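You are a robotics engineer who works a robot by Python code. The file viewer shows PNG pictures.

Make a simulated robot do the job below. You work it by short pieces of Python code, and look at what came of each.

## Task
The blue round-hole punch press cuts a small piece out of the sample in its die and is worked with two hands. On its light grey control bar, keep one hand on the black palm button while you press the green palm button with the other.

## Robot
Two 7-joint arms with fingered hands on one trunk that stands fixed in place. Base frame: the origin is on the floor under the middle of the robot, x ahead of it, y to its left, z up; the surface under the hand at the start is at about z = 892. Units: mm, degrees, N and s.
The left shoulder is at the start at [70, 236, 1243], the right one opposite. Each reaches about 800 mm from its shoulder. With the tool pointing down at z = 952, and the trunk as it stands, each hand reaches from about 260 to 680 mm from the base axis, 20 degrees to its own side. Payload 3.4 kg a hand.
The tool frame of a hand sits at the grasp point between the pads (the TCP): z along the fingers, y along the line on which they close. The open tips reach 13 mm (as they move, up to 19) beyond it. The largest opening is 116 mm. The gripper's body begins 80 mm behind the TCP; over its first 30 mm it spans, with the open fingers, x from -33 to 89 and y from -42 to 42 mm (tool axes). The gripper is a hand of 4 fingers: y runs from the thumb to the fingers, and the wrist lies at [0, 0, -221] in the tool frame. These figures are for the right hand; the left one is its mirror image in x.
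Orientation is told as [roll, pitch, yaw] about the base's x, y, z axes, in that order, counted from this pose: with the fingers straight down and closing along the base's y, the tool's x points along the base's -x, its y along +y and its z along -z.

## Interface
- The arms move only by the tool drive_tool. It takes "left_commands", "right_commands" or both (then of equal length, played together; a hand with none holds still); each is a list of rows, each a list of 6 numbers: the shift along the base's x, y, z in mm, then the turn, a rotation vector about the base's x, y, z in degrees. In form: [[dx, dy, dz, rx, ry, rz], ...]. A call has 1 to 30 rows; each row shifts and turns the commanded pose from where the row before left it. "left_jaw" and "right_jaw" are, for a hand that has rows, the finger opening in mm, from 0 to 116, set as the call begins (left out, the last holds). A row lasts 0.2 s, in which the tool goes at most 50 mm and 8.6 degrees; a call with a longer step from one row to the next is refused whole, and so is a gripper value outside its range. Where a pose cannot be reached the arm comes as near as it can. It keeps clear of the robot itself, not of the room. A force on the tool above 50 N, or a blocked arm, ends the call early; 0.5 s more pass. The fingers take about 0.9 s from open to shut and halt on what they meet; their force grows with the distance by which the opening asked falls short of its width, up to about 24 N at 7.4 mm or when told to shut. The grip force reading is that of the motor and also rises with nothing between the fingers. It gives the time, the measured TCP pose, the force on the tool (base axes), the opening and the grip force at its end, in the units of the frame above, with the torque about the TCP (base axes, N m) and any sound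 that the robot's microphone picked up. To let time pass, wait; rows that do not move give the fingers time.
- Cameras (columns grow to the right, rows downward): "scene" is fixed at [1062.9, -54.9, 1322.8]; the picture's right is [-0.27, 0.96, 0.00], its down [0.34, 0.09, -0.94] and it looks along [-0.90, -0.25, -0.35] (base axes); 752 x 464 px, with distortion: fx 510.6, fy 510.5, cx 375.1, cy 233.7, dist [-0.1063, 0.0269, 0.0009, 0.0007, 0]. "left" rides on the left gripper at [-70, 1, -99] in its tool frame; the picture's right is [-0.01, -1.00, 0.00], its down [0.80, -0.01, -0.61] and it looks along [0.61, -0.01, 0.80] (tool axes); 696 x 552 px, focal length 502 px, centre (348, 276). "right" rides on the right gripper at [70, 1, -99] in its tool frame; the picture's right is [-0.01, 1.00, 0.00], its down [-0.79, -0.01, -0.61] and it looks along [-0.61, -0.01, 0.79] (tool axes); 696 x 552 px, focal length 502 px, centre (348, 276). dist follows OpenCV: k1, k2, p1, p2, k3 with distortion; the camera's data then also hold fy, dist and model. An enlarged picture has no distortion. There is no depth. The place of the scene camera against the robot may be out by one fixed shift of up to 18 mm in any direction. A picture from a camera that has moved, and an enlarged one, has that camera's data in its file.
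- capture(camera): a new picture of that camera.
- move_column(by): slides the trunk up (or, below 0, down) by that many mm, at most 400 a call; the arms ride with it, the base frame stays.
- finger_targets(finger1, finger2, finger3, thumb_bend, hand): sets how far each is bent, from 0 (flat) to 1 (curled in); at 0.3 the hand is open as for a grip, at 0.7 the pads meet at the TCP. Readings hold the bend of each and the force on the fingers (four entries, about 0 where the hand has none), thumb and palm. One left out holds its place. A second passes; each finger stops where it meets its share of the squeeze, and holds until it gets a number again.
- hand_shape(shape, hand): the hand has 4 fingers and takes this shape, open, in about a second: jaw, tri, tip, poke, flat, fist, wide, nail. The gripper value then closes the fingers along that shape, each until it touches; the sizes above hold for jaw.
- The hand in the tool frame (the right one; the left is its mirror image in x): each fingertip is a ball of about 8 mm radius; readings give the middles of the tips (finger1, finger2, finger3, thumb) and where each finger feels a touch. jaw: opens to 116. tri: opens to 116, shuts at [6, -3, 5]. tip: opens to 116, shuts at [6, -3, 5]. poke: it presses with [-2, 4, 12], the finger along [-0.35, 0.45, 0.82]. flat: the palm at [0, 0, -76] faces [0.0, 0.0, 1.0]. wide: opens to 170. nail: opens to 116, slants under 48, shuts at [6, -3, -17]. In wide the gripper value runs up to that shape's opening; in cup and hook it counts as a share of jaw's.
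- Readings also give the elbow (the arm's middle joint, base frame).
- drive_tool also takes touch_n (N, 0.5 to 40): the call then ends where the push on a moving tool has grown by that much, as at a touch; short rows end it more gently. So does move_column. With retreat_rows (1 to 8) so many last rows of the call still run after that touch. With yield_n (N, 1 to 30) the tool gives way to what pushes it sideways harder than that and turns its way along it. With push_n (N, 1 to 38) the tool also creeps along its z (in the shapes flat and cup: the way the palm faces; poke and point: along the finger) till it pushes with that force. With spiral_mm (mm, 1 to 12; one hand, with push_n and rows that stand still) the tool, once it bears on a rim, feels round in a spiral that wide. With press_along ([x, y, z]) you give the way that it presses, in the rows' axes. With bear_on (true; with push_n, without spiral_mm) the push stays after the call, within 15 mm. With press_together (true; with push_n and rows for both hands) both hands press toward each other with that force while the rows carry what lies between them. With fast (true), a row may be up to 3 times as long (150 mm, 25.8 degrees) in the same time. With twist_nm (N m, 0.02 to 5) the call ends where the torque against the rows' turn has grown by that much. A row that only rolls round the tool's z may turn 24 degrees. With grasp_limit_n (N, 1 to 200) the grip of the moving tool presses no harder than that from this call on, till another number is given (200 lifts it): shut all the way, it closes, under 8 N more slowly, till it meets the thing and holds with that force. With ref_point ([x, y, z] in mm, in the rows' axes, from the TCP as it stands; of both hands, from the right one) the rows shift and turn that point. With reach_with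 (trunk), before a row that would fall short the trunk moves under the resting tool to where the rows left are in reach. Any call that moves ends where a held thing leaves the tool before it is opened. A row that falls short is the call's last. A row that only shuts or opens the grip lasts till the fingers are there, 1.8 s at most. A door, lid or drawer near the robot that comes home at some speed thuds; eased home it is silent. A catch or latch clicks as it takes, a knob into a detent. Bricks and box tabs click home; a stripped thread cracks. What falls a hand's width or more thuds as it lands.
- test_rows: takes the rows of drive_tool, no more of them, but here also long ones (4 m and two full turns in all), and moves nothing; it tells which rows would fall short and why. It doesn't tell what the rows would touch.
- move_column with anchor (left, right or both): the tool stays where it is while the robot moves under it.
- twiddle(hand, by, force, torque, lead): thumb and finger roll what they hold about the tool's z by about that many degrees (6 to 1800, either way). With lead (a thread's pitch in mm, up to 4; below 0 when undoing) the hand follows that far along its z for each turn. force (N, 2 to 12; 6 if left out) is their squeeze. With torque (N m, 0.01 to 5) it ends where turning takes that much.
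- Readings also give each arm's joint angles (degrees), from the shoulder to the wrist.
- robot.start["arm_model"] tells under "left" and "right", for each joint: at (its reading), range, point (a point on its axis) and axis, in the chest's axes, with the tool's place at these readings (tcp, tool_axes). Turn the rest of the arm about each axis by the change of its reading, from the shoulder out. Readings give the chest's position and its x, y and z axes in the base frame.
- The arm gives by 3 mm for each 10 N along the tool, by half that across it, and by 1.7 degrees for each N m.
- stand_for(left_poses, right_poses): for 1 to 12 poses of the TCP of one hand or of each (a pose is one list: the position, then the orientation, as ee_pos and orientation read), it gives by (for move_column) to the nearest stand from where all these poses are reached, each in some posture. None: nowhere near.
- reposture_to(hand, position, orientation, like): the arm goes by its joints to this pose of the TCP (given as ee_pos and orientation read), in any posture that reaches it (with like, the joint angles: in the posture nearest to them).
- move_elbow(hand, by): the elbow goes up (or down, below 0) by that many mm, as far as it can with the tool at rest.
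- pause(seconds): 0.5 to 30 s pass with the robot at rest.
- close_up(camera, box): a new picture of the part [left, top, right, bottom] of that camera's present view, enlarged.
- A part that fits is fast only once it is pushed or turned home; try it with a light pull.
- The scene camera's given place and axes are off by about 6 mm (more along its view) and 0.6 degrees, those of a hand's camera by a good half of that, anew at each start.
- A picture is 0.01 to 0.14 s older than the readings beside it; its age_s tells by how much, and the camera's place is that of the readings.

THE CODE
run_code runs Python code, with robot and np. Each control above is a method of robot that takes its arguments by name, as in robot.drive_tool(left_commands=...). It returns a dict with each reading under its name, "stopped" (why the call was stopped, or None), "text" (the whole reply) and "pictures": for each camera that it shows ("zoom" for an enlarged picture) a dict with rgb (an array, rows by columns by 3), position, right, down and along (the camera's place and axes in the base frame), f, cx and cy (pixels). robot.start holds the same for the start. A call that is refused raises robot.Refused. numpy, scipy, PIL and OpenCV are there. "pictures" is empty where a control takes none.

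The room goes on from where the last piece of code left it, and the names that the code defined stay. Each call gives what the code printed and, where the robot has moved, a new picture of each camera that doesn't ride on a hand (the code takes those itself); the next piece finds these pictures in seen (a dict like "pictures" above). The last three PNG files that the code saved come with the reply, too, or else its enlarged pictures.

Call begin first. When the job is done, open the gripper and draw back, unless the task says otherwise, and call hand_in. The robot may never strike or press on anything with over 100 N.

Request:
begin()

```text
The code runs in /workdir/runs/start0.
time_s: 0.0
left_ee_pos: [458.0, -21.7, 1271.5]
left_orientation: [0.1, 0.1, 0.0]
left_wrist_force: [0.7, 0.4, -0.2]
left_moment: [-0.01, 0.0, -0.01]
left_opening: 115.7
left_finger_force: 0.1
left_shape: jaw
left_bend: [0.3, 0.3, 0.3, 0.3]
left_finger forces: [0.0, 0.0, 0.1, 0.1, 0.0, 0.0]
left_fingertips: [[-18.6, 66.2, 4.8], [19.4, 65.8, 4.7], [18.7, -66.4, 4.8], [-19.2, -66.0, 4.4]]
left_joint angles: [117.0, 2.7, -79.9, 61.4, -70.3, 111.8, -25.0]
left_elbow: [313.0, 218.1, 1371.9]
right_ee_pos: [352.4, -448.1, 1208.4]
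right_orientation: [0.0, 0.1, 0.0]
right_wrist_force: [1.0, 0.6, -0.4]
right_moment: [-0.03, -0.04, 0.02]
right_opening: 116.2
right_finger_force: 0.0
right_shape: jaw
right_bend: [0.3, 0.3, 0.3, 0.3]
right_finger forces: [0.0, 0.0, 0.0, 0.0, 0.0, 0.0]
right_fingertips: [[18.8, 66.1, 6.0], [-19.3, 65.1, 5.6], [-18.7, -66.2, 5.5], [18.7, -66.0, 4.8]]
right_joint angles: [21.8, 109.3, -0.4, 105.2, -66.0, 105.7, 104.7]
right_elbow: [61.3, -496.8, 1338.1]
trunk travel left (down, up): [-750.0, 190.0]
chest position: [2.8, -3.0, 1243.7]
chest axes: [[1.0, 0.0002, -0.0022], [-0.0002, 1.0, 0.0017], [0.0022, -0.0017, 1.0]]
at 0 s; pictures: scene
```

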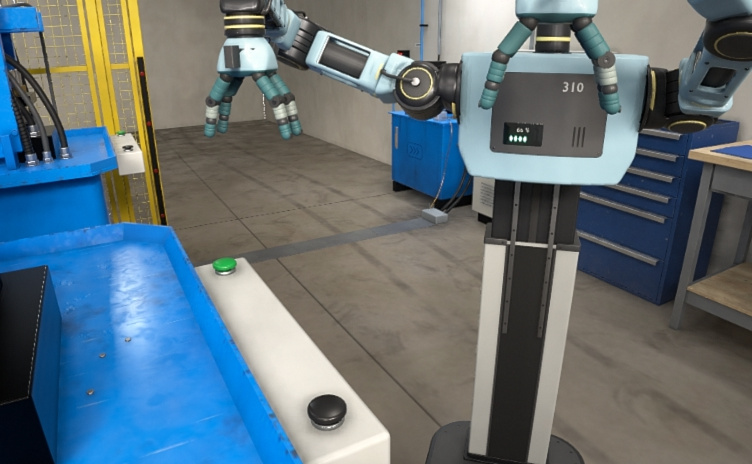

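```python
from PIL import Image
import json
def save(p,name):
    Image.fromarray(np.asarray(p['rgb']).astype(np.uint8)).save(name)
def meta(p): return {k:(np.round(v,4).tolist() if not isinstance(v,(str,dict)) else v) for k,v in p.items() if k!='rgb'}
print(robot.start.keys())
print(robot.start['arm_model'])
S0=robot.start['pictures']['scene']; print(meta(S0))
L0=robot.capture(camera='left')['pictures']['left']; R0=robot.capture(camera='right')['pictures']['right']
print(meta(L0)); print(meta(R0))
save(L0,'L0.png'); save(R0,'R0.png')
z=robot.close_up(camera='scene',box=[130,220,430,464])['pictures']['zoom']; save(z,'z.png'); print(meta(z))
```

```text
dict_keys(['stopped', 'text', 'time_s', 'left_ee_pos', 'left_orientation', 'left_wrist_force', 'left_moment', 'left_opening', 'left_finger_force', 'left_shape', 'left_bend', 'left_finger forces', 'left_fingertips', 'left_joint angles', 'left_elbow', 'right_ee_pos', 'right_orientation', 'right_wrist_force', 'right_moment', 'right_opening', 'right_finger_force', 'right_shape', 'right_bend', 'right_finger forces', 'right_fingertips', 'right_joint angles', 'right_elbow', 'trunk travel left (down, up)', 'chest position', 'chest axes', 'pictures', 'arm_model'])
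{'left': {'at': [117.0, 2.69, -79.93, 61.42, -70.3, 111.79, -25.0], 'range': [[-66.0, 170.0], [-23.0, 147.0], [-147.0, 147.0], [2.0, 144.0], [-164.0, 164.0], [-115.0, 115.0], [-172.0, 172.0]], 'point': [[67.2, 171.3, -0.1], [67.2, 238.2, -0.2], [140.2, 242.2, 37.2], [309.3, 223.1, 129.5], [370.2, 156.2, 174.9], [451.0, -17.3, 252.2], [451.1, -17.4, 197.2]], 'axis': [[0.0, -1.0, 0.0017], [-0.456, 0.0015, 0.89], [-0.889, -0.0478, -0.4554], [0.4562, -0.1762, -0.8722], [-0.3914, 0.8406, -0.3745], [0.9062, 0.4229, 0.0021], [-0.0035, 0.0024, 1.0]], 'slides': [False, False, False, False, False, False, False], 'tcp': [451.7, -17.8, 30.8], 'tool_axes': [[-1.0, -0.0002, -0.0035], [-0.0002, 1.0, -0.0024], [0.0035, -0.0024, -1.0]]}, 'right': {'at': [21.78, 109.35, -0.43, 105.21, -65.99, 105.66, 104.73], 'range': [[-66.0, 170.0], [-23.0, 147.0], [-147.0, 147.0], [2.0, 144.0], [-164.0, 164.0], [-115.0, 115.0], [-172.0, 172.0]], 'point': [[67.2, -167.0, 0.5], [67.2, -233.9, 0.6], [57.1, -311.3, 26.0], [60.1, -491.9, 95.7], [154.0, -494.1, 133.5], [346.0, -443.4, 189.7], [346.2, -443.6, 134.7]], 'axis': [[0.0, -1.0, 0.0017], [-0.9278, -0.0006, -0.3732], [-0.1236, -0.943, 0.309], [-0.3451, 0.3328, 0.8776], [0.9302, 0.2457, 0.2726], [-0.2545, 0.9671, -0.0032], [0.0035, -0.0024, -1.0]], 'slides': [False, False, False, False, False, False, False], 'tcp': [346.8, -444.0, -31.7], 'tool_axes': [[-1.0, -0.0002, -0.0035], [-0.0002, 1.0, -0.0024], [0.0035, -0.0024, -1.0]]}}
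{'position': [1062.9, -54.9, 1322.8], 'right': [-0.267, 0.9637, 0.0], 'down': [0.3369, 0.0933, -0.9369], 'along': [-0.9029, -0.2501, -0.3496], 'f': 510.6, 'cx': 375.1, 'cy': 233.7, 'fy': 510.5, 'dist': [-0.1063, 0.0269, 0.0009, 0.0007, 0.0], 'model': 'radial', 'age_s': 0.057}
{'position': [527.8, -20.0, 1370.8], 'right': [0.0112, -1.0, -0.0007], 'down': [-0.7938, -0.0093, 0.608], 'along': [-0.608, -0.0063, -0.7939], 'f': 502.0, 'cx': 348.0, 'cy': 276.0, 'age_s': 0.037}
{'position': [283.3, -448.1, 1306.4], 'right': [0.0084, 1.0, -0.0006], 'down': [0.7947, -0.0063, 0.6069], 'along': [0.6069, -0.0056, -0.7948], 'f': 502.0, 'cx': 348.0, 'cy': 276.0, 'age_s': 0.044}
{'position': [1062.9, -54.9, 1322.8], 'right': [-0.267, 0.9637, 0.0], 'down': [0.3369, 0.0933, -0.9369], 'along': [-0.9029, -0.2501, -0.3496], 'f': 919.0, 'cx': 556.4, 'cy': 25.5, 'age_s': 0.057}
at 0 s; pictures: L0.png, R0.png, z.png
```

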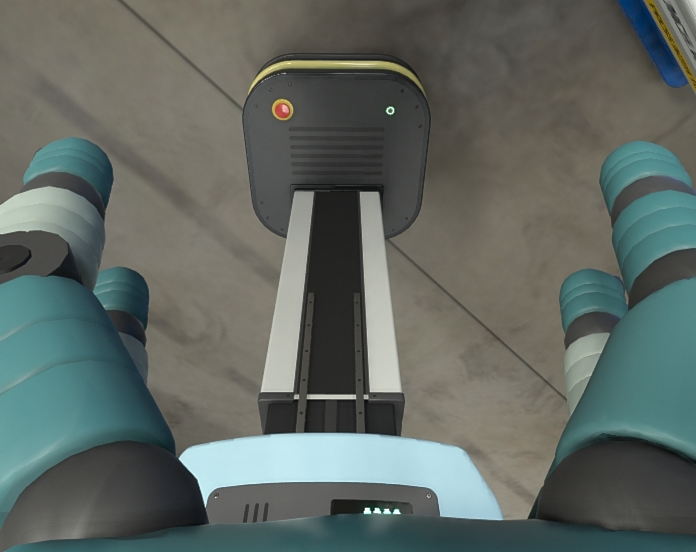

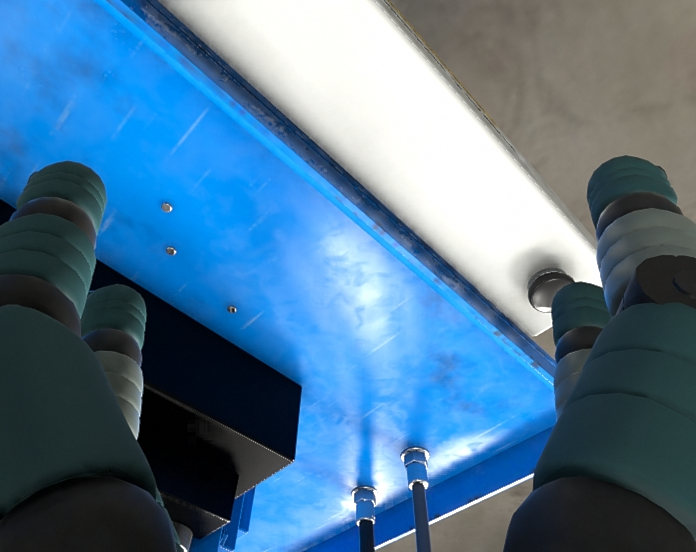

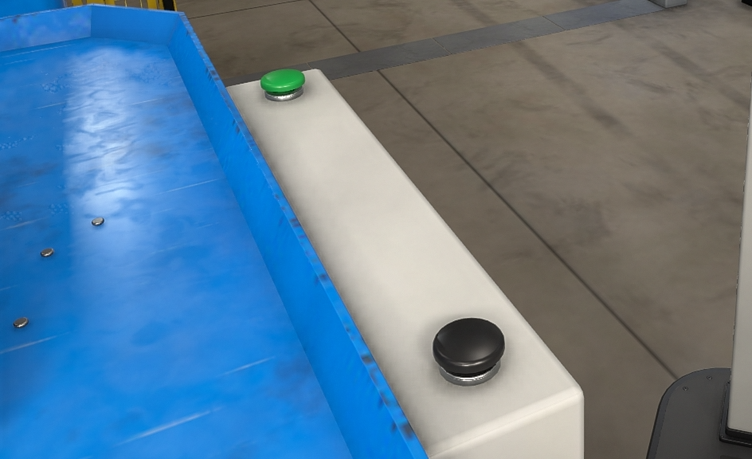

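```python
import cv2
def ray(p,u,v):
    if 'dist' in p and np.any(p['dist']):
        K=np.array([[p['f'],0,p['cx']],[0,p.get('fy',p['f']),p['cy']],[0,0,1]])
        x,y=cv2.undistortPoints(np.array([[[u,v]]],float),K,np.array(p['dist'],float))[0,0]
    else: x,y=(u-p['cx'])/p['f'],(v-p['cy'])/p['f']
    d=x*np.array(p['right'])+y*np.array(p['down'])+np.array(p['along'])
    return np.array(p['position'],float),d/np.linalg.norm(d)
def onz(p,u,v,z):
    o,d=ray(p,u,v); return o+d*(z-o[2])/d[2]
def tri(*obs):
    A=np.zeros((3,3));b=np.zeros(3);rs=[ray(*o) for o in obs]
    for o,d in rs:
        M=np.eye(3)-np.outer(d,d);A+=M;b+=M@o
    X=np.linalg.solve(A,b)
    return X,[np.linalg.norm(np.cross(X-o,d)) for o,d in rs]
def proj(p,X):
    v=np.array(X)-np.array(p['position']);x,y,zz=v@np.array(p['right']),v@np.array(p['down']),v@np.array(p['along'])
    x/=zz;y/=zz
    if 'dist' in p:
        k1,k2,p1,p2,k3=p['dist'];r=x*x+y*y;s=1+k1*r+k2*r*r
        x,y=x*s+2*p1*x*y+p2*(r+2*x*x),y*s+p1*(r+2*y*y)+2*p2*x*y
    return np.array([p['cx']+p['f']*x,p['cy']+p['f']*y])
print(tri((z,468,341),(R0,552,291)))
for a,b in [((97,221),(166,207)),((47,252),(171,251)),((21,322),(232,309))]:
    print(tri((z,*a),(R0,*b)))
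for h in (892,920,950): print(h,onz(z,282,78,h),onz(z,468,341,h),onz(z,582,390,h),onz(z,318,69,h))
z2=robot.close_up(camera='scene',box=[0,0,260,240])['pictures']['zoom']; save(z2,'z.png')
```

```text
(array([ 601.71632353, -244.92795214,  915.47302076]), [np.float64(1.7091930393431032), np.float64(1.7091930393432988)])
(array([ 514.50568337, -618.18213964,  892.1671312 ]), [np.float64(3.241606975062992), np.float64(3.241606975063141)])
(array([ 563.90897749, -624.25002891,  892.55289623]), [np.float64(3.447999352476645), np.float64(3.447999352476502)])
(array([ 640.88516947, -575.10001465,  892.63472236]), [np.float64(3.210484330796409), np.float64(3.2104843307965094)])
892 [ 203.77250618 -623.97810463  892.        ] [ 574.13896336 -254.3492304   892.        ] [ 598.93909141 -166.15394549  892.        ] [ 168.71722747 -596.94896272  892.        ]
920 [ 259.61180476 -586.99066979  920.        ] [ 605.90616166 -241.38595638  920.        ] [ 629.09439652 -158.92295553  920.        ] [ 226.83495642 -561.71829662  920.        ]
950 [ 319.43962466 -547.36127531  950.        ] [ 639.94244555 -227.4967342   950.        ] [ 661.40365199 -151.17546629  950.        ] [ 289.10395172 -523.97115437  950.        ]
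at 0 s; pictures: z.png
```

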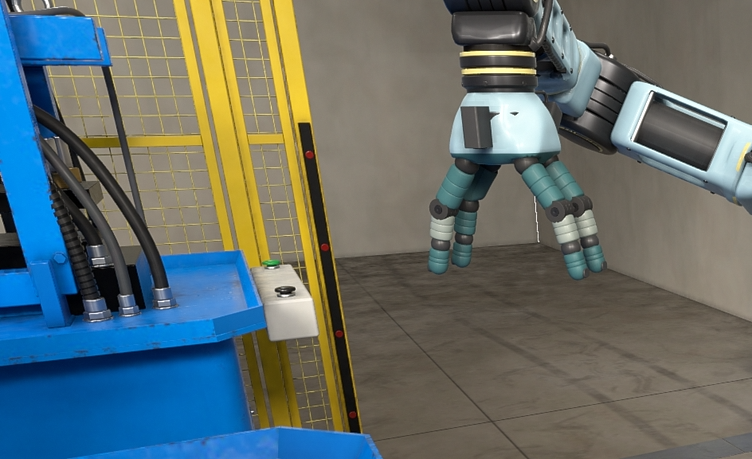

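```python
from scipy.spatial.transform import Rotation as Rot
B=np.diag([-1.,1,-1])
def o2R(o): return Rot.from_euler('xyz',o,degrees=True).as_matrix()@B
def R2o(R): return Rot.from_matrix(R@B).as_euler('xyz',degrees=True)
st=dict(robot.start)
def upd(r):
    global st
    for k,v in r.items():
        if k not in('pictures',): st[k]=v
    return r
def rows_to(hand,pos,ori=None,step=30,rstep=6,n=None):
    p=np.array(st[hand+'_ee_pos']);R=o2R(st[hand+'_orientation'])
    d=np.array(pos,float)-p
    rv=np.zeros(3) if ori is None else Rot.from_matrix(o2R(ori)@R.T).as_rotvec(degrees=True)
    if n is None: n=int(max(1,np.ceil(np.linalg.norm(d)/step),np.ceil(np.linalg.norm(rv)/rstep)))
    return [list(map(float,np.r_[d/n,rv/n]))]*n
def show(r,hands=('left','right')):
    print('t',r.get('time_s'),'stopped',r.get('stopped'))
    for h in hands:
        print(h,r.get(h+'_ee_pos'),r.get(h+'_orientation'),'F',r.get(h+'_wrist_force'),'q',r.get(h+'_joint angles'),'elb',r.get(h+'_elbow'))
    print('chest',r.get('chest position'))
rw=rows_to('right',[330,-480,1208],[0,-25,-45])
print(robot.test_rows(right_commands=rw)['text'])
```

```text
every row is in reach
right fingertips at the last pose, as now bent (base frame): [[364.0, -421.0, 1197.0], [388.0, -445.0, 1213.0], [295.0, -539.0, 1213.0], [271.0, -514.0, 1197.0]]
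at 0 s; pictures: scene
```

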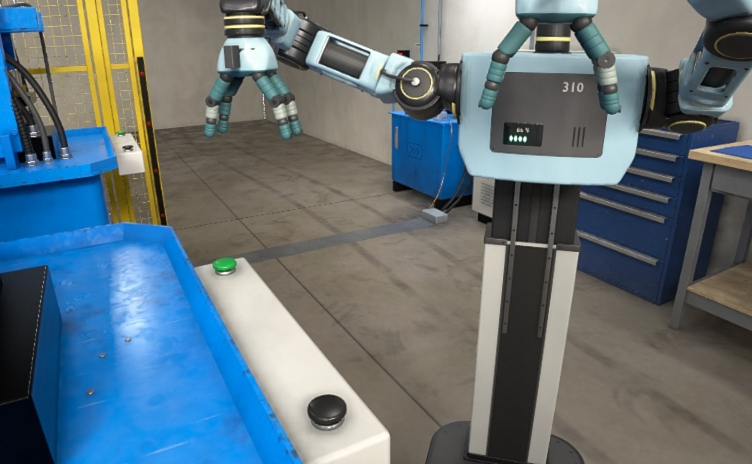

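```python
r=upd(robot.drive_tool(right_commands=rw)); show(r)
R1=robot.capture(camera='right')['pictures']['right']; print(meta(R1))
Image.fromarray(R1['rgb']).rotate(180).save('R1r.png')
```

```text
t 3.0 stopped None
left [458.0, -21.3, 1271.6] [0.1, 0.1, 0.0] F [-0.1, -0.1, -1.1] q [116.9, 2.6, -80.0, 61.2, -70.3, 111.8, -25.1] elb [311.2, 219.2, 1374.4]
right [327.9, -479.1, 1210.3] [-0.1, -25.1, -44.9] F [0.8, -0.2, -0.2] q [49.7, 129.7, -29.2, 127.7, -75.5, 81.4, 148.7] elb [-39.9, -454.8, 1368.8]
chest [1.5, -0.9, 1245.2]
{'position': [255.5, -404.5, 1269.0], 'right': [0.7121, 0.7021, 0.0012], 'down': [0.3234, -0.3296, 0.8871], 'along': [0.6232, -0.6313, -0.4617], 'f': 502.0, 'cx': 348.0, 'cy': 276.0, 'age_s': 0.039}
at 3 s; pictures: scene, R1r.png
```

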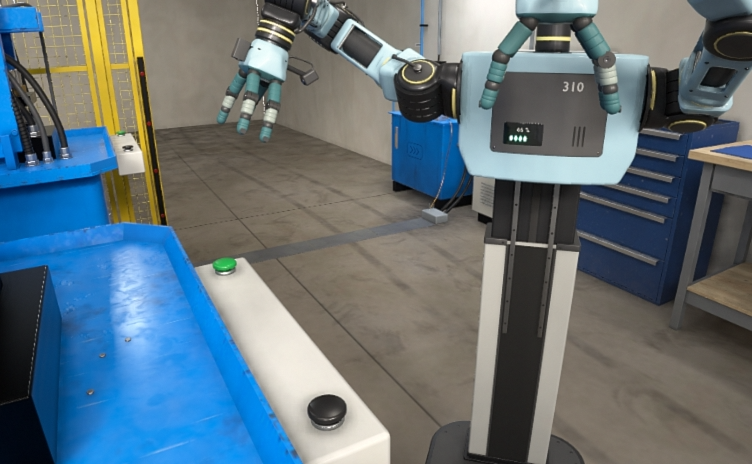

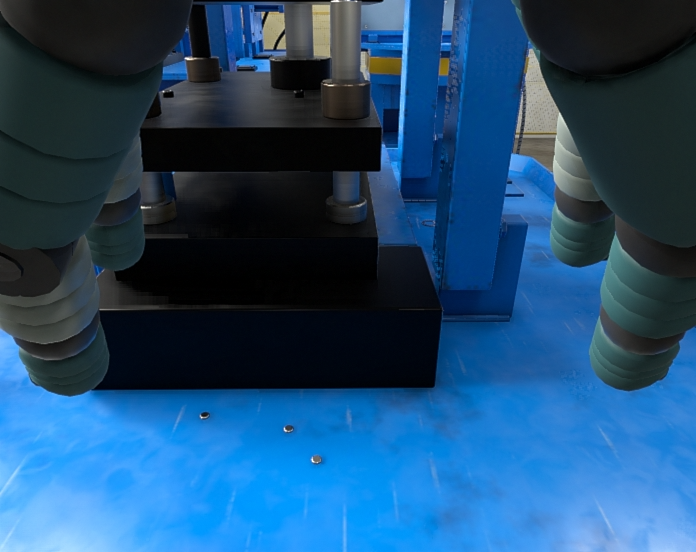

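```python
def bright(p,name,g=0.5,rot=180):
    a=(255*(np.asarray(p['rgb'])/255.)**g).astype(np.uint8)
    Image.fromarray(a).rotate(rot).save(name)
zd=robot.close_up(camera='right',box=[290,250,600,500])['pictures']['zoom']; bright(zd,'zd.png')
for a in [(205,415),(289,429),(316,460),(437,387),(441,309)]:
    print(onz(R1,695-a[0],551-a[1],892))
```

```text
[ 646.15984873 -585.76499324  892.        ]
[ 567.01929424 -635.24679868  892.        ]
[ 517.4930557  -627.52064521  892.        ]
[ 497.40049711 -795.1007754   892.        ]
[ 593.46284263 -939.25878886  892.        ]
at 3 s; pictures: zd.png
```

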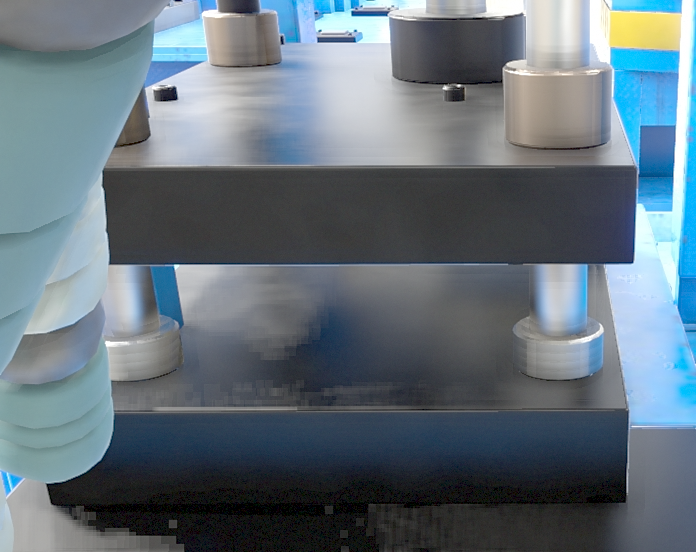

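```python
rw=rows_to('right',[400,-520,1085],[0,-45,-45])
print(robot.test_rows(right_commands=rw)['text'])
for pit in (0,-20,-30,-40,-50,-60):
  for yaw in (-40,):
    try:
        t=robot.stand_for(left_poses=[[602,-245,925,0,pit,yaw],[602,-245,980,0,pit,yaw]],right_poses=[[252,-592,920,0,0,-45],[252,-592,980,0,0,-45]])
        print(pit,yaw,t['text'])
    except Exception as e: print(pit,e)
```

```text
every row is in reach
right fingertips at the last pose, as now bent (base frame): [[440.0, -466.0, 1067.0], [459.0, -485.0, 1094.0], [365.0, -578.0, 1093.0], [346.0, -559.0, 1067.0]]
0 -40 by: None
-20 -40 by: None
-30 -40 by: None
-40 -40 by: None
-50 -40 by: None
-60 -40 by: -200.0
at 3 s; pictures: scene
```

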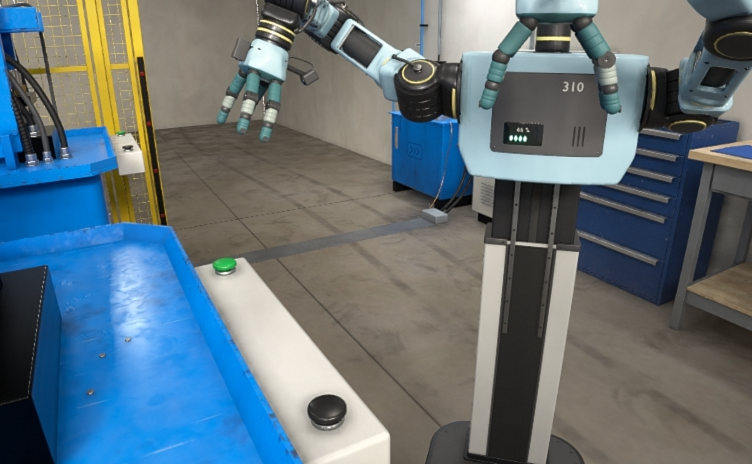

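```python
r=upd(robot.drive_tool(right_commands=rw)); show(r)
R2=robot.capture(camera='right')['pictures']['right']; print(meta(R2))
bright(R2,'R2r.png',0.7)
```

```text
t 4.8 stopped None
left [458.3, -21.6, 1271.4] [0.1, 0.1, 0.0] F [0.1, -0.9, 0.5] q [116.8, 2.9, -80.0, 61.8, -70.4, 111.6, -24.9] elb [313.0, 222.4, 1375.4]
right [399.0, -518.9, 1082.8] [0.0, -44.9, -44.9] F [0.8, 0.4, 0.3] q [59.2, 114.0, -66.0, 135.0, -130.4, 66.2, 172.6] elb [3.2, -498.7, 1297.6]
chest [1.6, -3.2, 1245.9]
{'position': [317.6, -434.4, 1103.9], 'right': [0.7088, 0.7054, 0.0071], 'down': [0.0904, -0.1008, 0.9908], 'along': [0.6997, -0.7016, -0.1351], 'f': 502.0, 'cx': 348.0, 'cy': 276.0, 'age_s': 0.022}
at 5 s; pictures: scene, R2r.png
```

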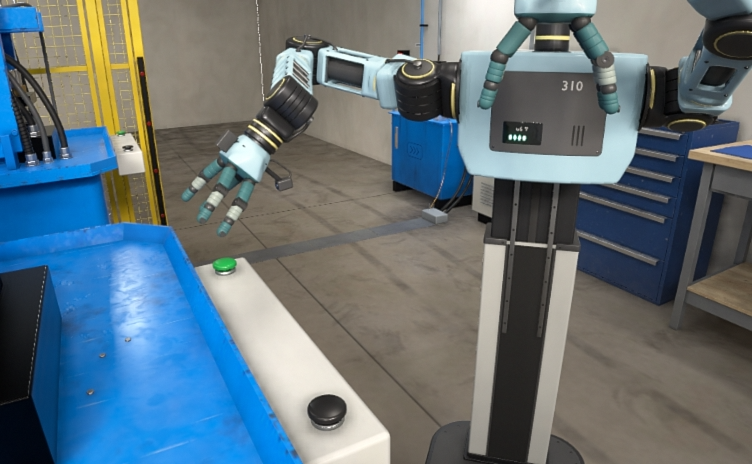

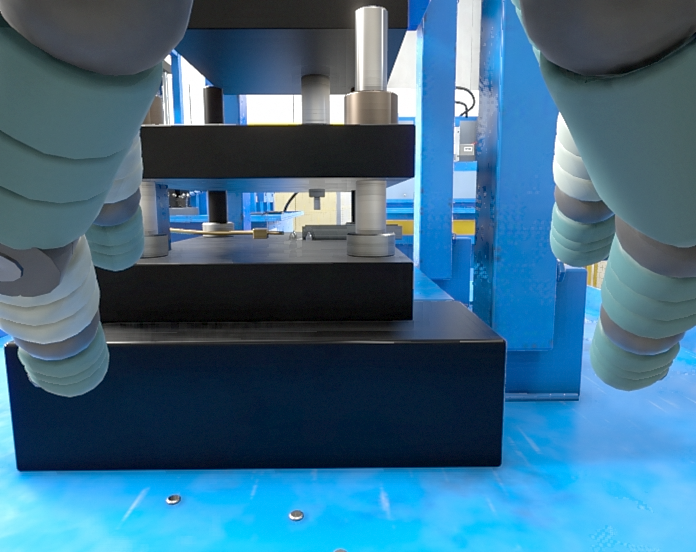

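```python
zb=robot.close_up(camera='right',box=[300,270,460,397])['pictures']['zoom']; bright(zb,'zb.png',0.8)
lookpose=(list(st['right_ee_pos']),list(st['right_orientation']),list(st['right_joint angles']))
print(tri((R1,695-437,551-387),(R2,695-501,551-465)))
print(tri((R1,695-377,551-237),(R2,695-413,551-263)))
print(tri((R1,695-381,551-170),(R2,695-414,551-177)))
print(tri((R1,695-289,551-429),(R2,695-296,551-516)))
```

```text
(array([ 496.72116762, -790.39801563,  896.46064585]), [np.float64(2.018398088169623), np.float64(2.0183980881696493)])
(array([ 584.35897291, -783.77359008, 1054.62250218]), [np.float64(0.11524978578353176), np.float64(0.115249785783547)])
(array([ 584.04831492, -785.1192605 , 1128.33871757]), [np.float64(1.1280867230461142), np.float64(1.1280867230459952)])
(array([ 562.39847139, -630.86111883,  898.32164626]), [np.float64(0.7835901506866946), np.float64(0.7835901506865883)])
at 5 s; pictures: zb.png
```

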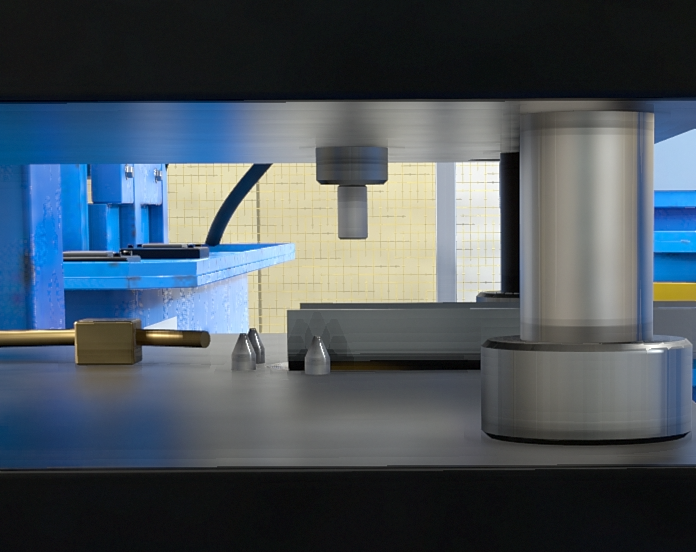

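```python
from scipy.optimize import least_squares
AM=robot.start['arm_model']
def fk(hand,q,chest):
    m=AM[hand];R=np.eye(3);t=np.zeros(3);pts=[]
    for a,p,ax,qq in zip(m['at'],m['point'],m['axis'],q):
        ax=np.array(ax)/np.linalg.norm(ax);p=np.array(p)
        pts.append(R@p+t+chest)
        Ri=Rot.from_rotvec(ax*np.radians(qq-a)).as_matrix()
        t=R@(p-Ri@p)+t;R=R@Ri
    return R@np.array(m['tcp'])+t+chest,R@np.array(m['tool_axes']).T,np.array(pts)
for h in('left','right'):
    p,R,pts=fk(h,st[h+'_joint angles'],np.array(st['chest position']));print(p,R2o(R),st[h+'_ee_pos'])
tipL=np.array([2,4,12.]);fdL=np.array([.35,.45,.82])
BL=np.array([602,-245,910.])
rng=np.array(AM['left']['range'])
rs=np.random.RandomState(0)
for cz in (1150,1100,1050,1000):
  res=[]
  for k in range(12):
    def f(q):
        p,R,pts=fk('left',q,np.array([2,-2,cz]))
        return np.r_[(p+R@tipL-BL)*1.0,(R@fdL-[0,0,-1])*10, (R[:,2]-[0,0,-1])*3]
    lo=rng[:,0]+6;hi=rng[:,1]-6;lo[3]=20
    s=least_squares(f,rs.uniform(lo,hi),bounds=(lo,hi))
    res.append((s.cost,s.x))
  res.sort(key=lambda a:a[0])
  for c,q in res[:3]:
    p,R,pts=fk('left',q,np.array([2,-2,cz]))
    print(cz,round(c,1),q.round(0),'err',(p+R@tipL-BL).round(1),'ori',R2o(R).round(0),'fd',(R@fdL).round(2),'z',R[:,2].round(2),'elb',pts[3].round(0))
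```

```text
[ 453.73711868  -20.55442037 1274.92084986] [-0.13129029 -0.22760154  0.03527855] [458.3, -21.6, 1271.4]
[ 396.41106928 -518.28981444 1087.42406873] [-3.76226089e-02 -4.52221617e+01 -4.48026895e+01] [399.0, -518.9, 1082.8]
1150 4.8 [ 80. -17. -90.  41.  76. -39. 150.] err [-0.1  0.1  0. ] ori [-39. -26.   8.] fd [ 0.12 -0.16 -0.98] z [ 0.43 -0.58 -0.69] elb [ 319.  129. 1106.]
1150 4.8 [ 80. -17. -90.  41.  76. -39. 150.] err [-0.1  0.1  0. ] ori [-39. -26.   8.] fd [ 0.12 -0.16 -0.98] z [ 0.43 -0.58 -0.69] elb [ 319.  129. 1106.]
1150 4.8 [ 80. -17. -90.  41.  76. -39. 150.] err [-0.1  0.1  0. ] ori [-39. -26.   8.] fd [ 0.12 -0.16 -0.98] z [ 0.43 -0.58 -0.69] elb [ 319.  129. 1106.]
1100 4.2 [ 87. -17. -90.  42.  82. -44. 149.] err [-0.1  0.1  0. ] ori [-38. -26.   8.] fd [ 0.11 -0.14 -0.98] z [ 0.42 -0.57 -0.71] elb [ 322.  129. 1087.]
1100 4.3 [ 87. -17. -90.  42. -98.  44. -31.] err [-0.1  0.1  0. ] ori [-38. -26.   8.] fd [ 0.11 -0.14 -0.98] z [ 0.42 -0.57 -0.71] elb [ 322.  129. 1087.]
1100 4.3 [ 87. -17. -90.  42. -98.  44. -31.] err [-0.1  0.1  0. ] ori [-38. -26.   8.] fd [ 0.11 -0.14 -0.98] z [ 0.42 -0.57 -0.71] elb [ 322.  129. 1087.]
1050 4.3 [ 93. -17. -90.  42.  88. -47. 149.] err [-0.1  0.1 -0. ] ori [-38. -26.   8.] fd [ 0.11 -0.14 -0.98] z [ 0.42 -0.57 -0.71] elb [ 322.  129. 1066.]
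1050 4.3 [ 93. -17. -90.  42.  88. -47. 149.] err [-0.1  0.1 -0. ] ori [-38. -26.   8.] fd [ 0.11 -0.14 -0.98] z [ 0.42 -0.57 -0.71] elb [ 322.  129. 1066.]
1050 4.3 [ 93. -17. -90.  42.  88. -47. 149.] err [-0.1  0.1 -0. ] ori [-38. -26.   8.] fd [ 0.11 -0.14 -0.98] z [ 0.42 -0.57 -0.71] elb [ 322.  129. 1066.]
1000 4.8 [100. -17. -90.  41.  93. -49. 149.] err [-0.1  0.1 -0. ] ori [-39. -26.   8.] fd [ 0.12 -0.16 -0.98] z [ 0.43 -0.58 -0.69] elb [ 319.  129. 1043.]
1000 4.8 [100. -17. -90.  41.  93. -49. 149.] err [-0.1  0.1 -0. ] ori [-39. -26.   8.] fd [ 0.12 -0.16 -0.98] z [ 0.43 -0.58 -0.69] elb [ 319.  129. 1043.]
1000 4.8 [100. -17. -90.  41. -87.  49. -31.] err [-0.1  0.1 -0. ] ori [-40. -26.   8.] fd [ 0.12 -0.16 -0.98] z [ 0.43 -0.58 -0.69] elb [ 319.  129. 1043.]
at 5 s; pictures: none, as the robot has not moved
```

```python
r=upd(robot.hand_shape(shape='poke',hand='left')); print(r['text'])
rw=rows_to('right',[270,-570,1090],[0,0,0])
print(robot.test_rows(right_commands=rw)['text'])
zz=robot.close_up(camera='scene',box=[450,0,650,130])['pictures']['zoom']; save(zz,'z.png')
```

```text
time_s: 6.4
left_ee_pos: [458.1, -21.4, 1271.6]
left_orientation: [0.1, 0.1, 0.0]
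left_wrist_force: [0.2, 0.2, -0.5]
left_moment: [0.02, -0.01, 0.02]
left_opening: 0.0
left_finger_force: 0.1
left_shape: poke
left_bend: [0.73, 0.73, 0.73, 0.23]
left_finger forces: [0.0, 0.0, 0.0, 0.0, 0.0, 0.1]
left_fingertips: [[-19.3, 12.2, -18.4], [18.9, 11.9, -19.3], [19.3, -10.6, -18.9], [-4.7, 3.7, 6.9]]
left_joint angles: [116.8, 2.8, -80.0, 61.6, -70.4, 111.7, -25.0]
left_elbow: [314.1, 220.2, 1373.5]
right_ee_pos: [398.9, -518.9, 1083.1]
right_orientation: [0.0, -44.9, -44.8]
right_wrist_force: [-0.4, 0.1, -0.3]
right_moment: [0.0, 0.01, -0.01]
right_opening: 116.2
right_finger_force: 0.0
right_shape: jaw
right_bend: [0.3, 0.3, 0.3, 0.3]
right_finger forces: [0.1, 0.0, 0.0, 0.0, 0.0, 0.0]
right_fingertips: [[18.8, 66.1, 6.0], [-19.3, 65.1, 5.6], [-18.7, -66.2, 5.5], [18.7, -66.0, 4.8]]
right_joint angles: [59.2, 114.0, -66.0, 135.0, -130.4, 66.2, 172.6]
right_elbow: [3.2, -498.7, 1297.6]
trunk travel left (down, up): [-750.0, 190.0]
chest position: [1.5, -2.7, 1245.8]
chest axes: [[1.0, 0.0, -0.002], [0.0, 1.0, 0.0017], [0.002, -0.0017, 1.0]]
every row is in reach
right fingertips at the last pose, as now bent (base frame): [[253.0, -504.0, 1085.0], [291.0, -504.0, 1085.0], [290.0, -636.0, 1085.0], [252.0, -636.0, 1085.0]]
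at 6 s; pictures: scene, z.png
```

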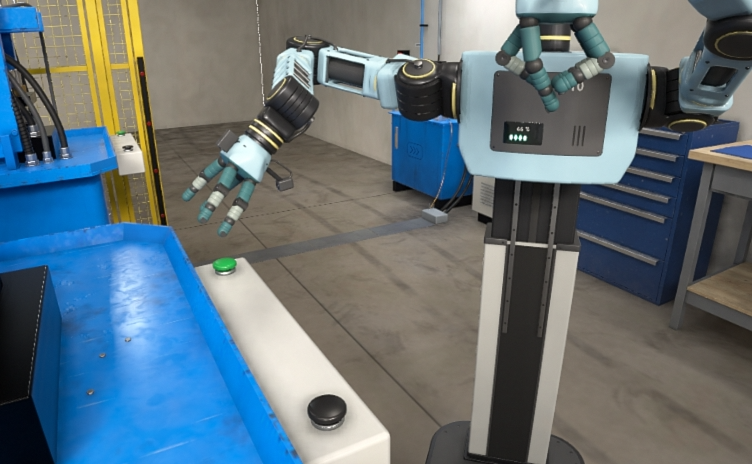

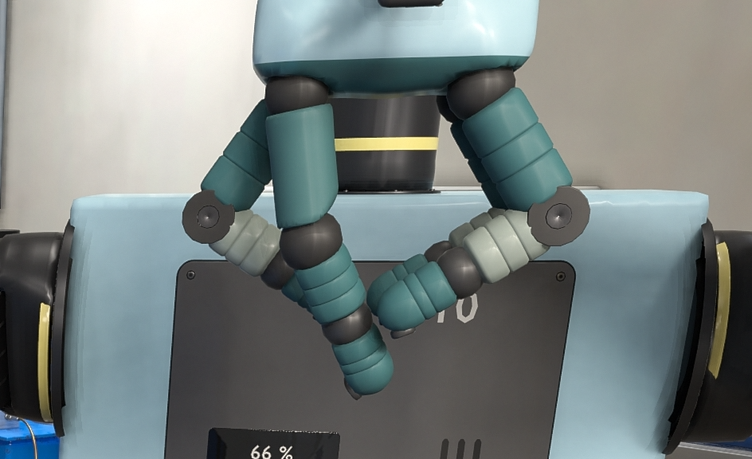

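```python
r=upd(robot.drive_tool(right_commands=rw)); show(r)
R3=robot.capture(camera='right')['pictures']['right']; print(meta(R3)); save(R3,'R3.png')
L1=robot.capture(camera='left')['pictures']['left']; save(L1,'L1.png')
```

```text
t 9.1 stopped None
left [458.0, -21.7, 1271.8] [0.1, 0.1, 0.0] F [0.3, -0.4, -0.4] q [117.1, 2.6, -79.9, 60.9, -70.3, 112.1, -25.3] elb [314.1, 219.2, 1371.6]
right [272.3, -570.2, 1089.5] [0.2, -0.1, -0.2] F [0.7, 1.0, -0.5] q [57.9, 121.3, -59.7, 106.4, -73.8, 87.2, 79.2] elb [-25.6, -485.3, 1316.0]
chest [3.5, -2.0, 1242.3]
{'position': [200.7, -569.4, 1187.2], 'right': [0.0121, 0.9999, 0.0063], 'down': [0.7922, -0.0134, 0.6102], 'along': [0.6102, -0.0025, -0.7923], 'f': 502.0, 'cx': 348.0, 'cy': 276.0, 'age_s': 0.021}
at 9 s; pictures: scene, R3.png, L1.png
```

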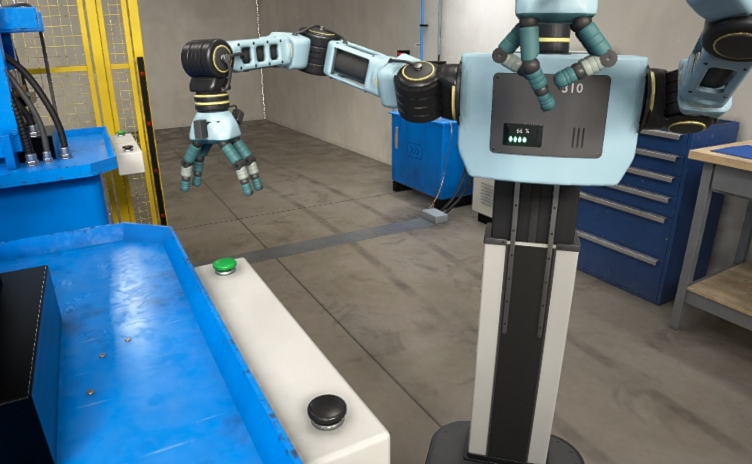

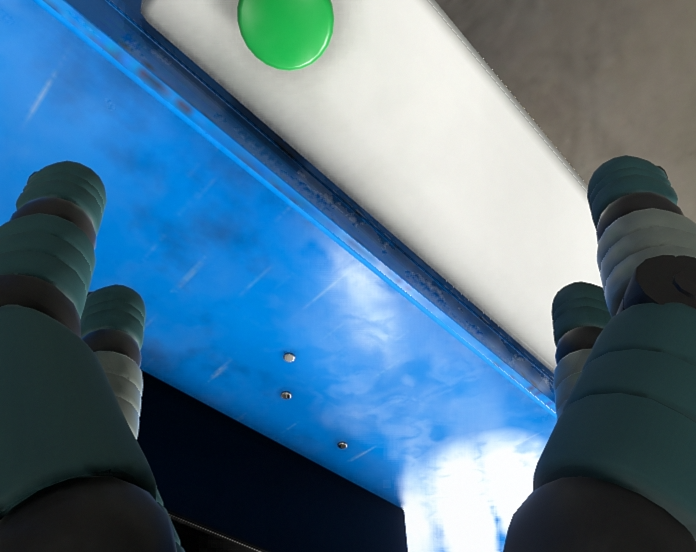

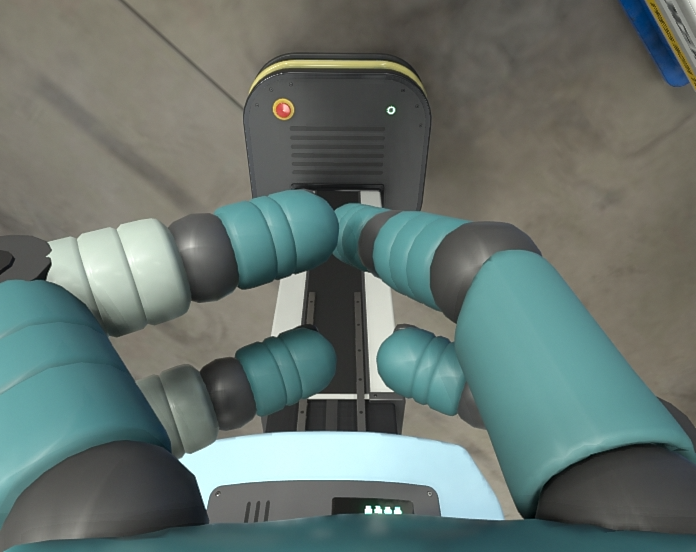

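```python
r=upd(robot.drive_tool(right_commands=rows_to('right',[230,-590,1030],[0,0,0]))); show(r,['right'])
R4=robot.capture(camera='right')['pictures']['right']; save(R4,'R4.png')
r=upd(robot.drive_tool(right_commands=rows_to('right',[150,-590,1010],[0,0,0]))); show(r,['right'])
R5=robot.capture(camera='right')['pictures']['right']; save(R5,'R5.png')
```

```text
t 10.2 stopped None
right [229.1, -588.7, 1031.1] [-0.2, 0.2, -0.2] F [-0.5, 0.0, 0.5] q [58.2, 126.9, -73.3, 108.8, -75.5, 75.3, 73.0] elb [-46.3, -472.2, 1325.6]
chest [3.2, -1.9, 1242.4]
t 11.4 stopped None
right [150.1, -590.1, 1010.0] [0.0, -0.3, 0.2] F [-0.2, -0.4, 0.2] q [62.0, 139.7, -85.2, 115.0, -75.9, 68.6, 63.2] elb [-97.9, -436.7, 1336.6]
chest [1.9, -1.5, 1243.9]
at 11 s; pictures: scene, R4.png, R5.png
```

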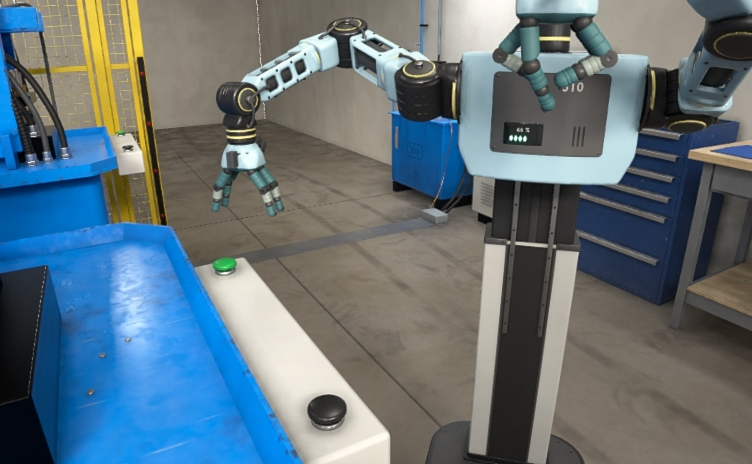

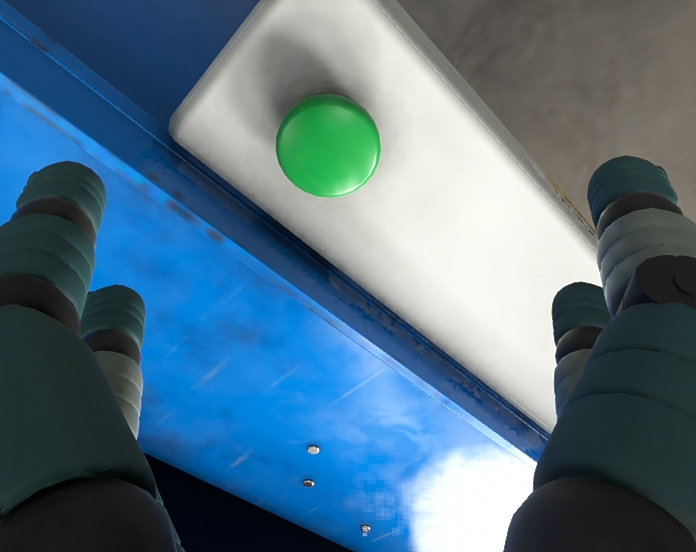

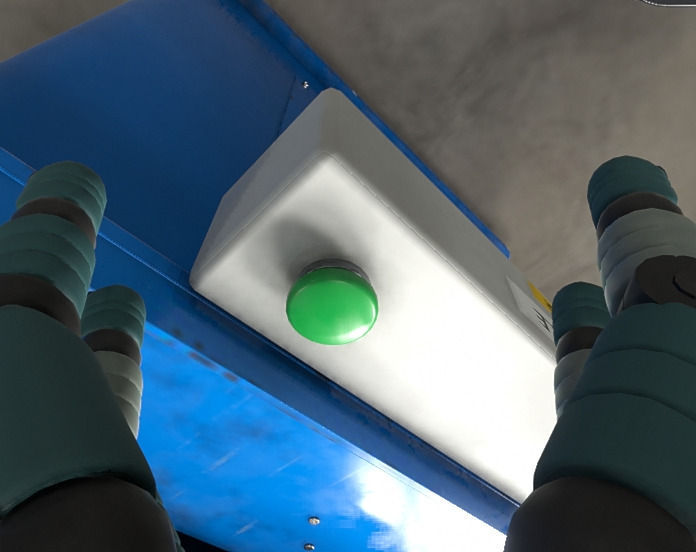

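```python
def green(p):
    a=p['rgb'].astype(int);m=((a[...,1]-a[...,0]>35)&(a[...,1]-a[...,2]>35)).astype(np.uint8)
    cs,_=cv2.findContours(m,cv2.RETR_EXTERNAL,cv2.CHAIN_APPROX_NONE);c=max(cs,key=cv2.contourArea)
    return cv2.fitEllipse(cv2.convexHull(c))
e4,e5,ez=green(R4),green(R5),green(z);print(e4,e5,ez)
G,res=tri((R4,*e4[0]),(R5,*e5[0]));print(G,res)
print(tri((R4,*e4[0]),(R5,*e5[0]),(R3,285.5,17)))
print(tri((R4,*e4[0]),(R5,*e5[0]),(z,*ez[0])))
print('diam',105/502*((G-R4['position'])@np.array(R4['along'])))
print('bar corner',tri((R4,170,131),(R5,191,283)))
rw=rows_to('right',[270,-380,1010],[0,-10,-45])
print(robot.test_rows(right_commands=rw)['text'])
```

```text
((328.0685729980469, 146.837646484375), (101.01660919189453, 105.01225280761719), 109.13648986816406) ((331.93328857421875, 307.623291015625), (74.98123168945312, 91.999267578125), 92.97269439697266) ((282.3377990722656, 80.64997863769531), (24.094018936157227, 44.91324234008789), 82.24250793457031)
[ 251.24445216 -598.77469338  913.99456575] [np.float64(0.8686681343299317), np.float64(0.868668134329719)]
(array([ 249.98355811, -598.73102045,  915.75646337]), [np.float64(1.0320752553801549), np.float64(0.851012760500093), np.float64(0.3003440886985016)])
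(array([ 250.79187326, -597.14903381,  912.8031599 ]), [np.float64(1.1726962027894108), np.float64(2.7688484628856393), np.float64(3.863033942196876)])
diam 47.64166333690426
bar corner (array([ 250.95669493, -676.47553767,  893.77011683]), [np.float64(0.7708216470952466), np.float64(0.7708216470951627)])
right hand would fall short: row 7, 8, 9 (row 7: joint 4 at its end (1 is at the shoulder); short by 14.0 mm and 3.0 degrees; the last pose is in reach with the trunk moved by 100.0 mm; with reach_with the robot looks for a place from which the rows are in reach)
right fingertips at the last pose, as now bent (base frame): [[304.0, -322.0, 1002.0], [330.0, -348.0, 1008.0], [237.0, -442.0, 1008.0], [210.0, -415.0, 1002.0]]
at 11 s; pictures: scene
```

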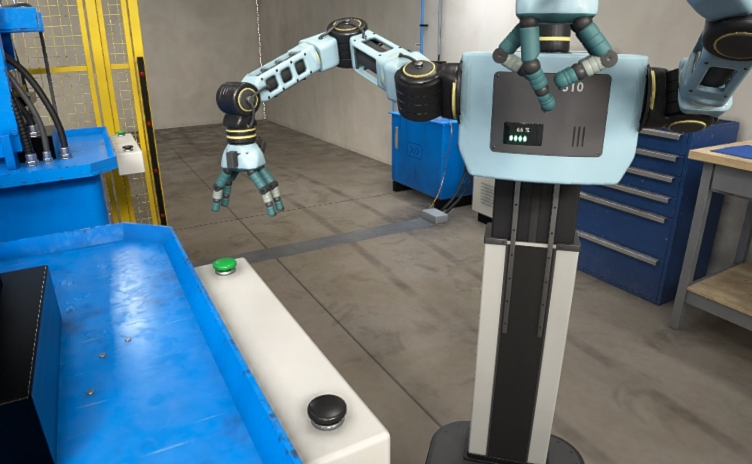

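```python
rw=rows_to('right',[260,-390,975],[0,0,-35])
t=robot.test_rows(right_commands=rw)['text'];print(t)
if t.startswith('every'):
    r=upd(robot.drive_tool(right_commands=rw)); show(r,['right'])
    R6=robot.capture(camera='right')['pictures']['right']; bright(R6,'R6.png',0.8)
```

```text
every row is in reach
right fingertips at the last pose, as now bent (base frame): [[282.0, -326.0, 970.0], [313.0, -348.0, 970.0], [237.0, -456.0, 970.0], [206.0, -434.0, 970.0]]
t 13.5 stopped None
right [260.0, -389.2, 975.1] [-0.4, 0.3, -35.3] F [0.2, -0.3, -0.2] q [53.1, 116.9, -71.5, 141.5, -91.8, 68.6, 152.9] elb [-4.9, -489.9, 1312.0]
chest [2.2, -1.1, 1243.2]
at 13 s; pictures: scene, R6.png
```

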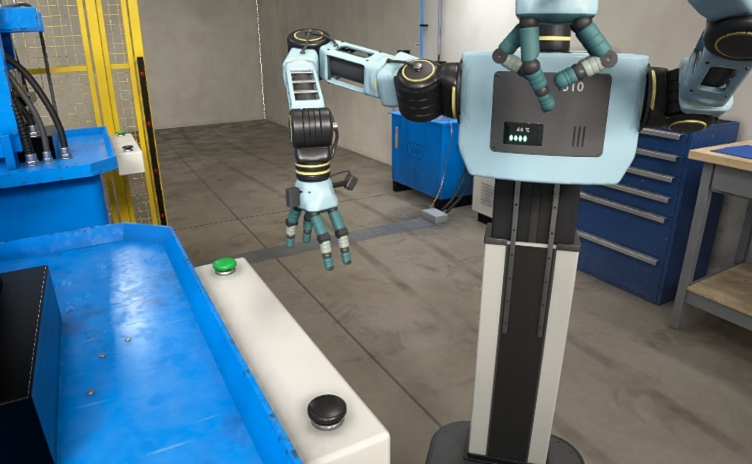

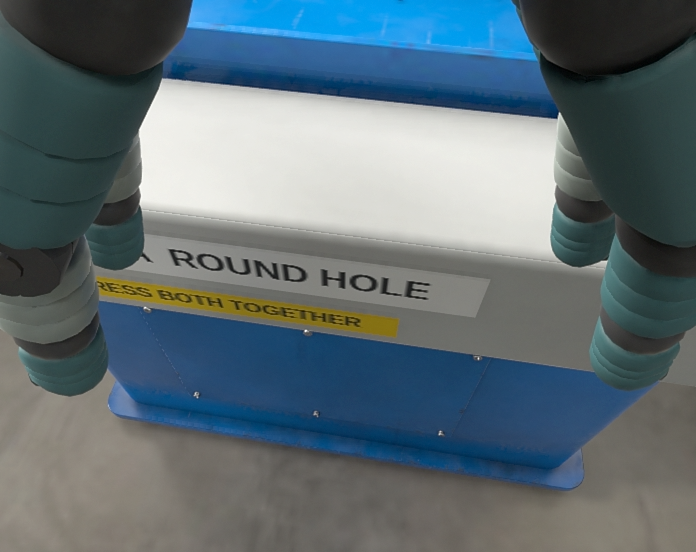

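```python
def go(hand,pos,ori=None,**k):
    rw=rows_to(hand,pos,ori,**k)
    t=robot.test_rows(**{hand+'_commands':rw})['text']
    if not t.startswith('every'): print('NOT MOVED',t); return None
    r=upd(robot.drive_tool(**{hand+'_commands':rw})); show(r,[hand]); return r
if go('right',[335,-305,975],[0,0,-35]):
    R7=robot.capture(camera='right')['pictures']['right']; bright(R7,'R7.png',0.8)
if go('right',[470,-235,1010],[0,0,0]):
    R8=robot.capture(camera='right')['pictures']['right']; save(R8,'R8.png')
```

```text
t 15.5 stopped None
right [335.1, -306.9, 974.7] [0.3, 0.0, -34.8] F [-0.2, 0.2, 0.0] q [52.4, 87.8, -62.3, 135.0, -98.0, 83.7, 172.1] elb [107.1, -507.7, 1234.3]
chest [2.2, -1.1, 1243.2]
t 17.2 stopped None
right [470.2, -234.4, 1010.4] [0.0, 0.0, 0.2] F [0.5, 1.5, 0.1] q [67.0, 52.7, -63.8, 105.1, -101.6, 100.6, 138.1] elb [246.1, -437.8, 1180.7]
chest [4.1, -0.8, 1242.8]
at 17 s; pictures: scene, R7.png, R8.png
```

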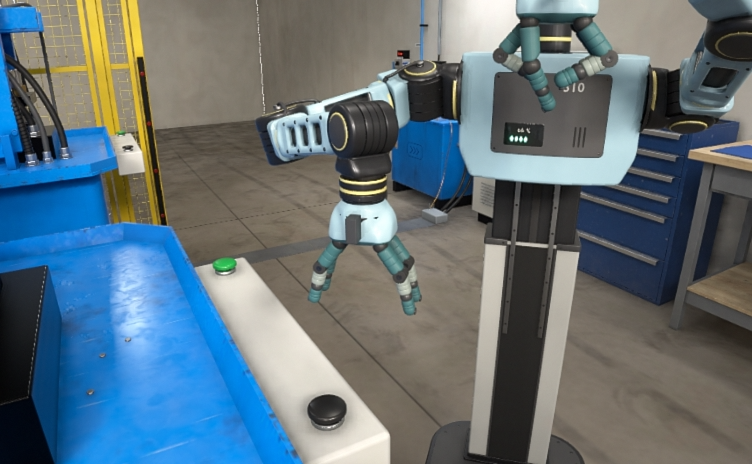

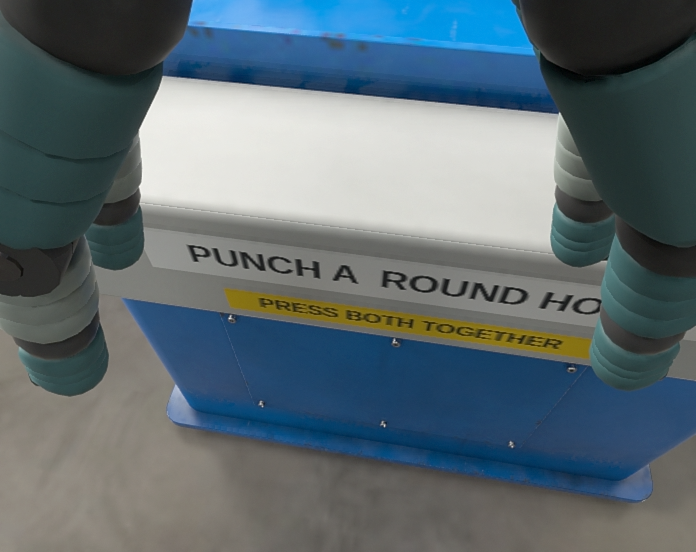

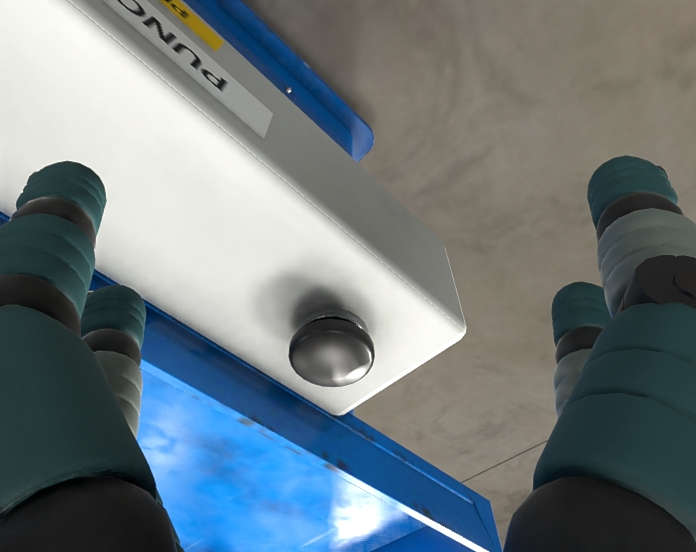

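```python
if go('right',[570,-235,1020],[0,0,0]):
    R9=robot.capture(camera='right')['pictures']['right']; save(R9,'R9.png')
print(onz(R8,332,353,914.5))
```

```text
t 18.6 stopped None
right [570.1, -236.5, 1018.9] [0.1, 0.0, 0.1] F [0.5, 0.0, 0.5] q [75.0, 36.2, -65.9, 73.6, -106.1, 100.6, 123.4] elb [302.2, -377.3, 1192.0]
chest [4.1, -1.1, 1242.8]
[ 603.19137175 -245.5883084   914.5       ]
at 19 s; pictures: scene, R9.png
```

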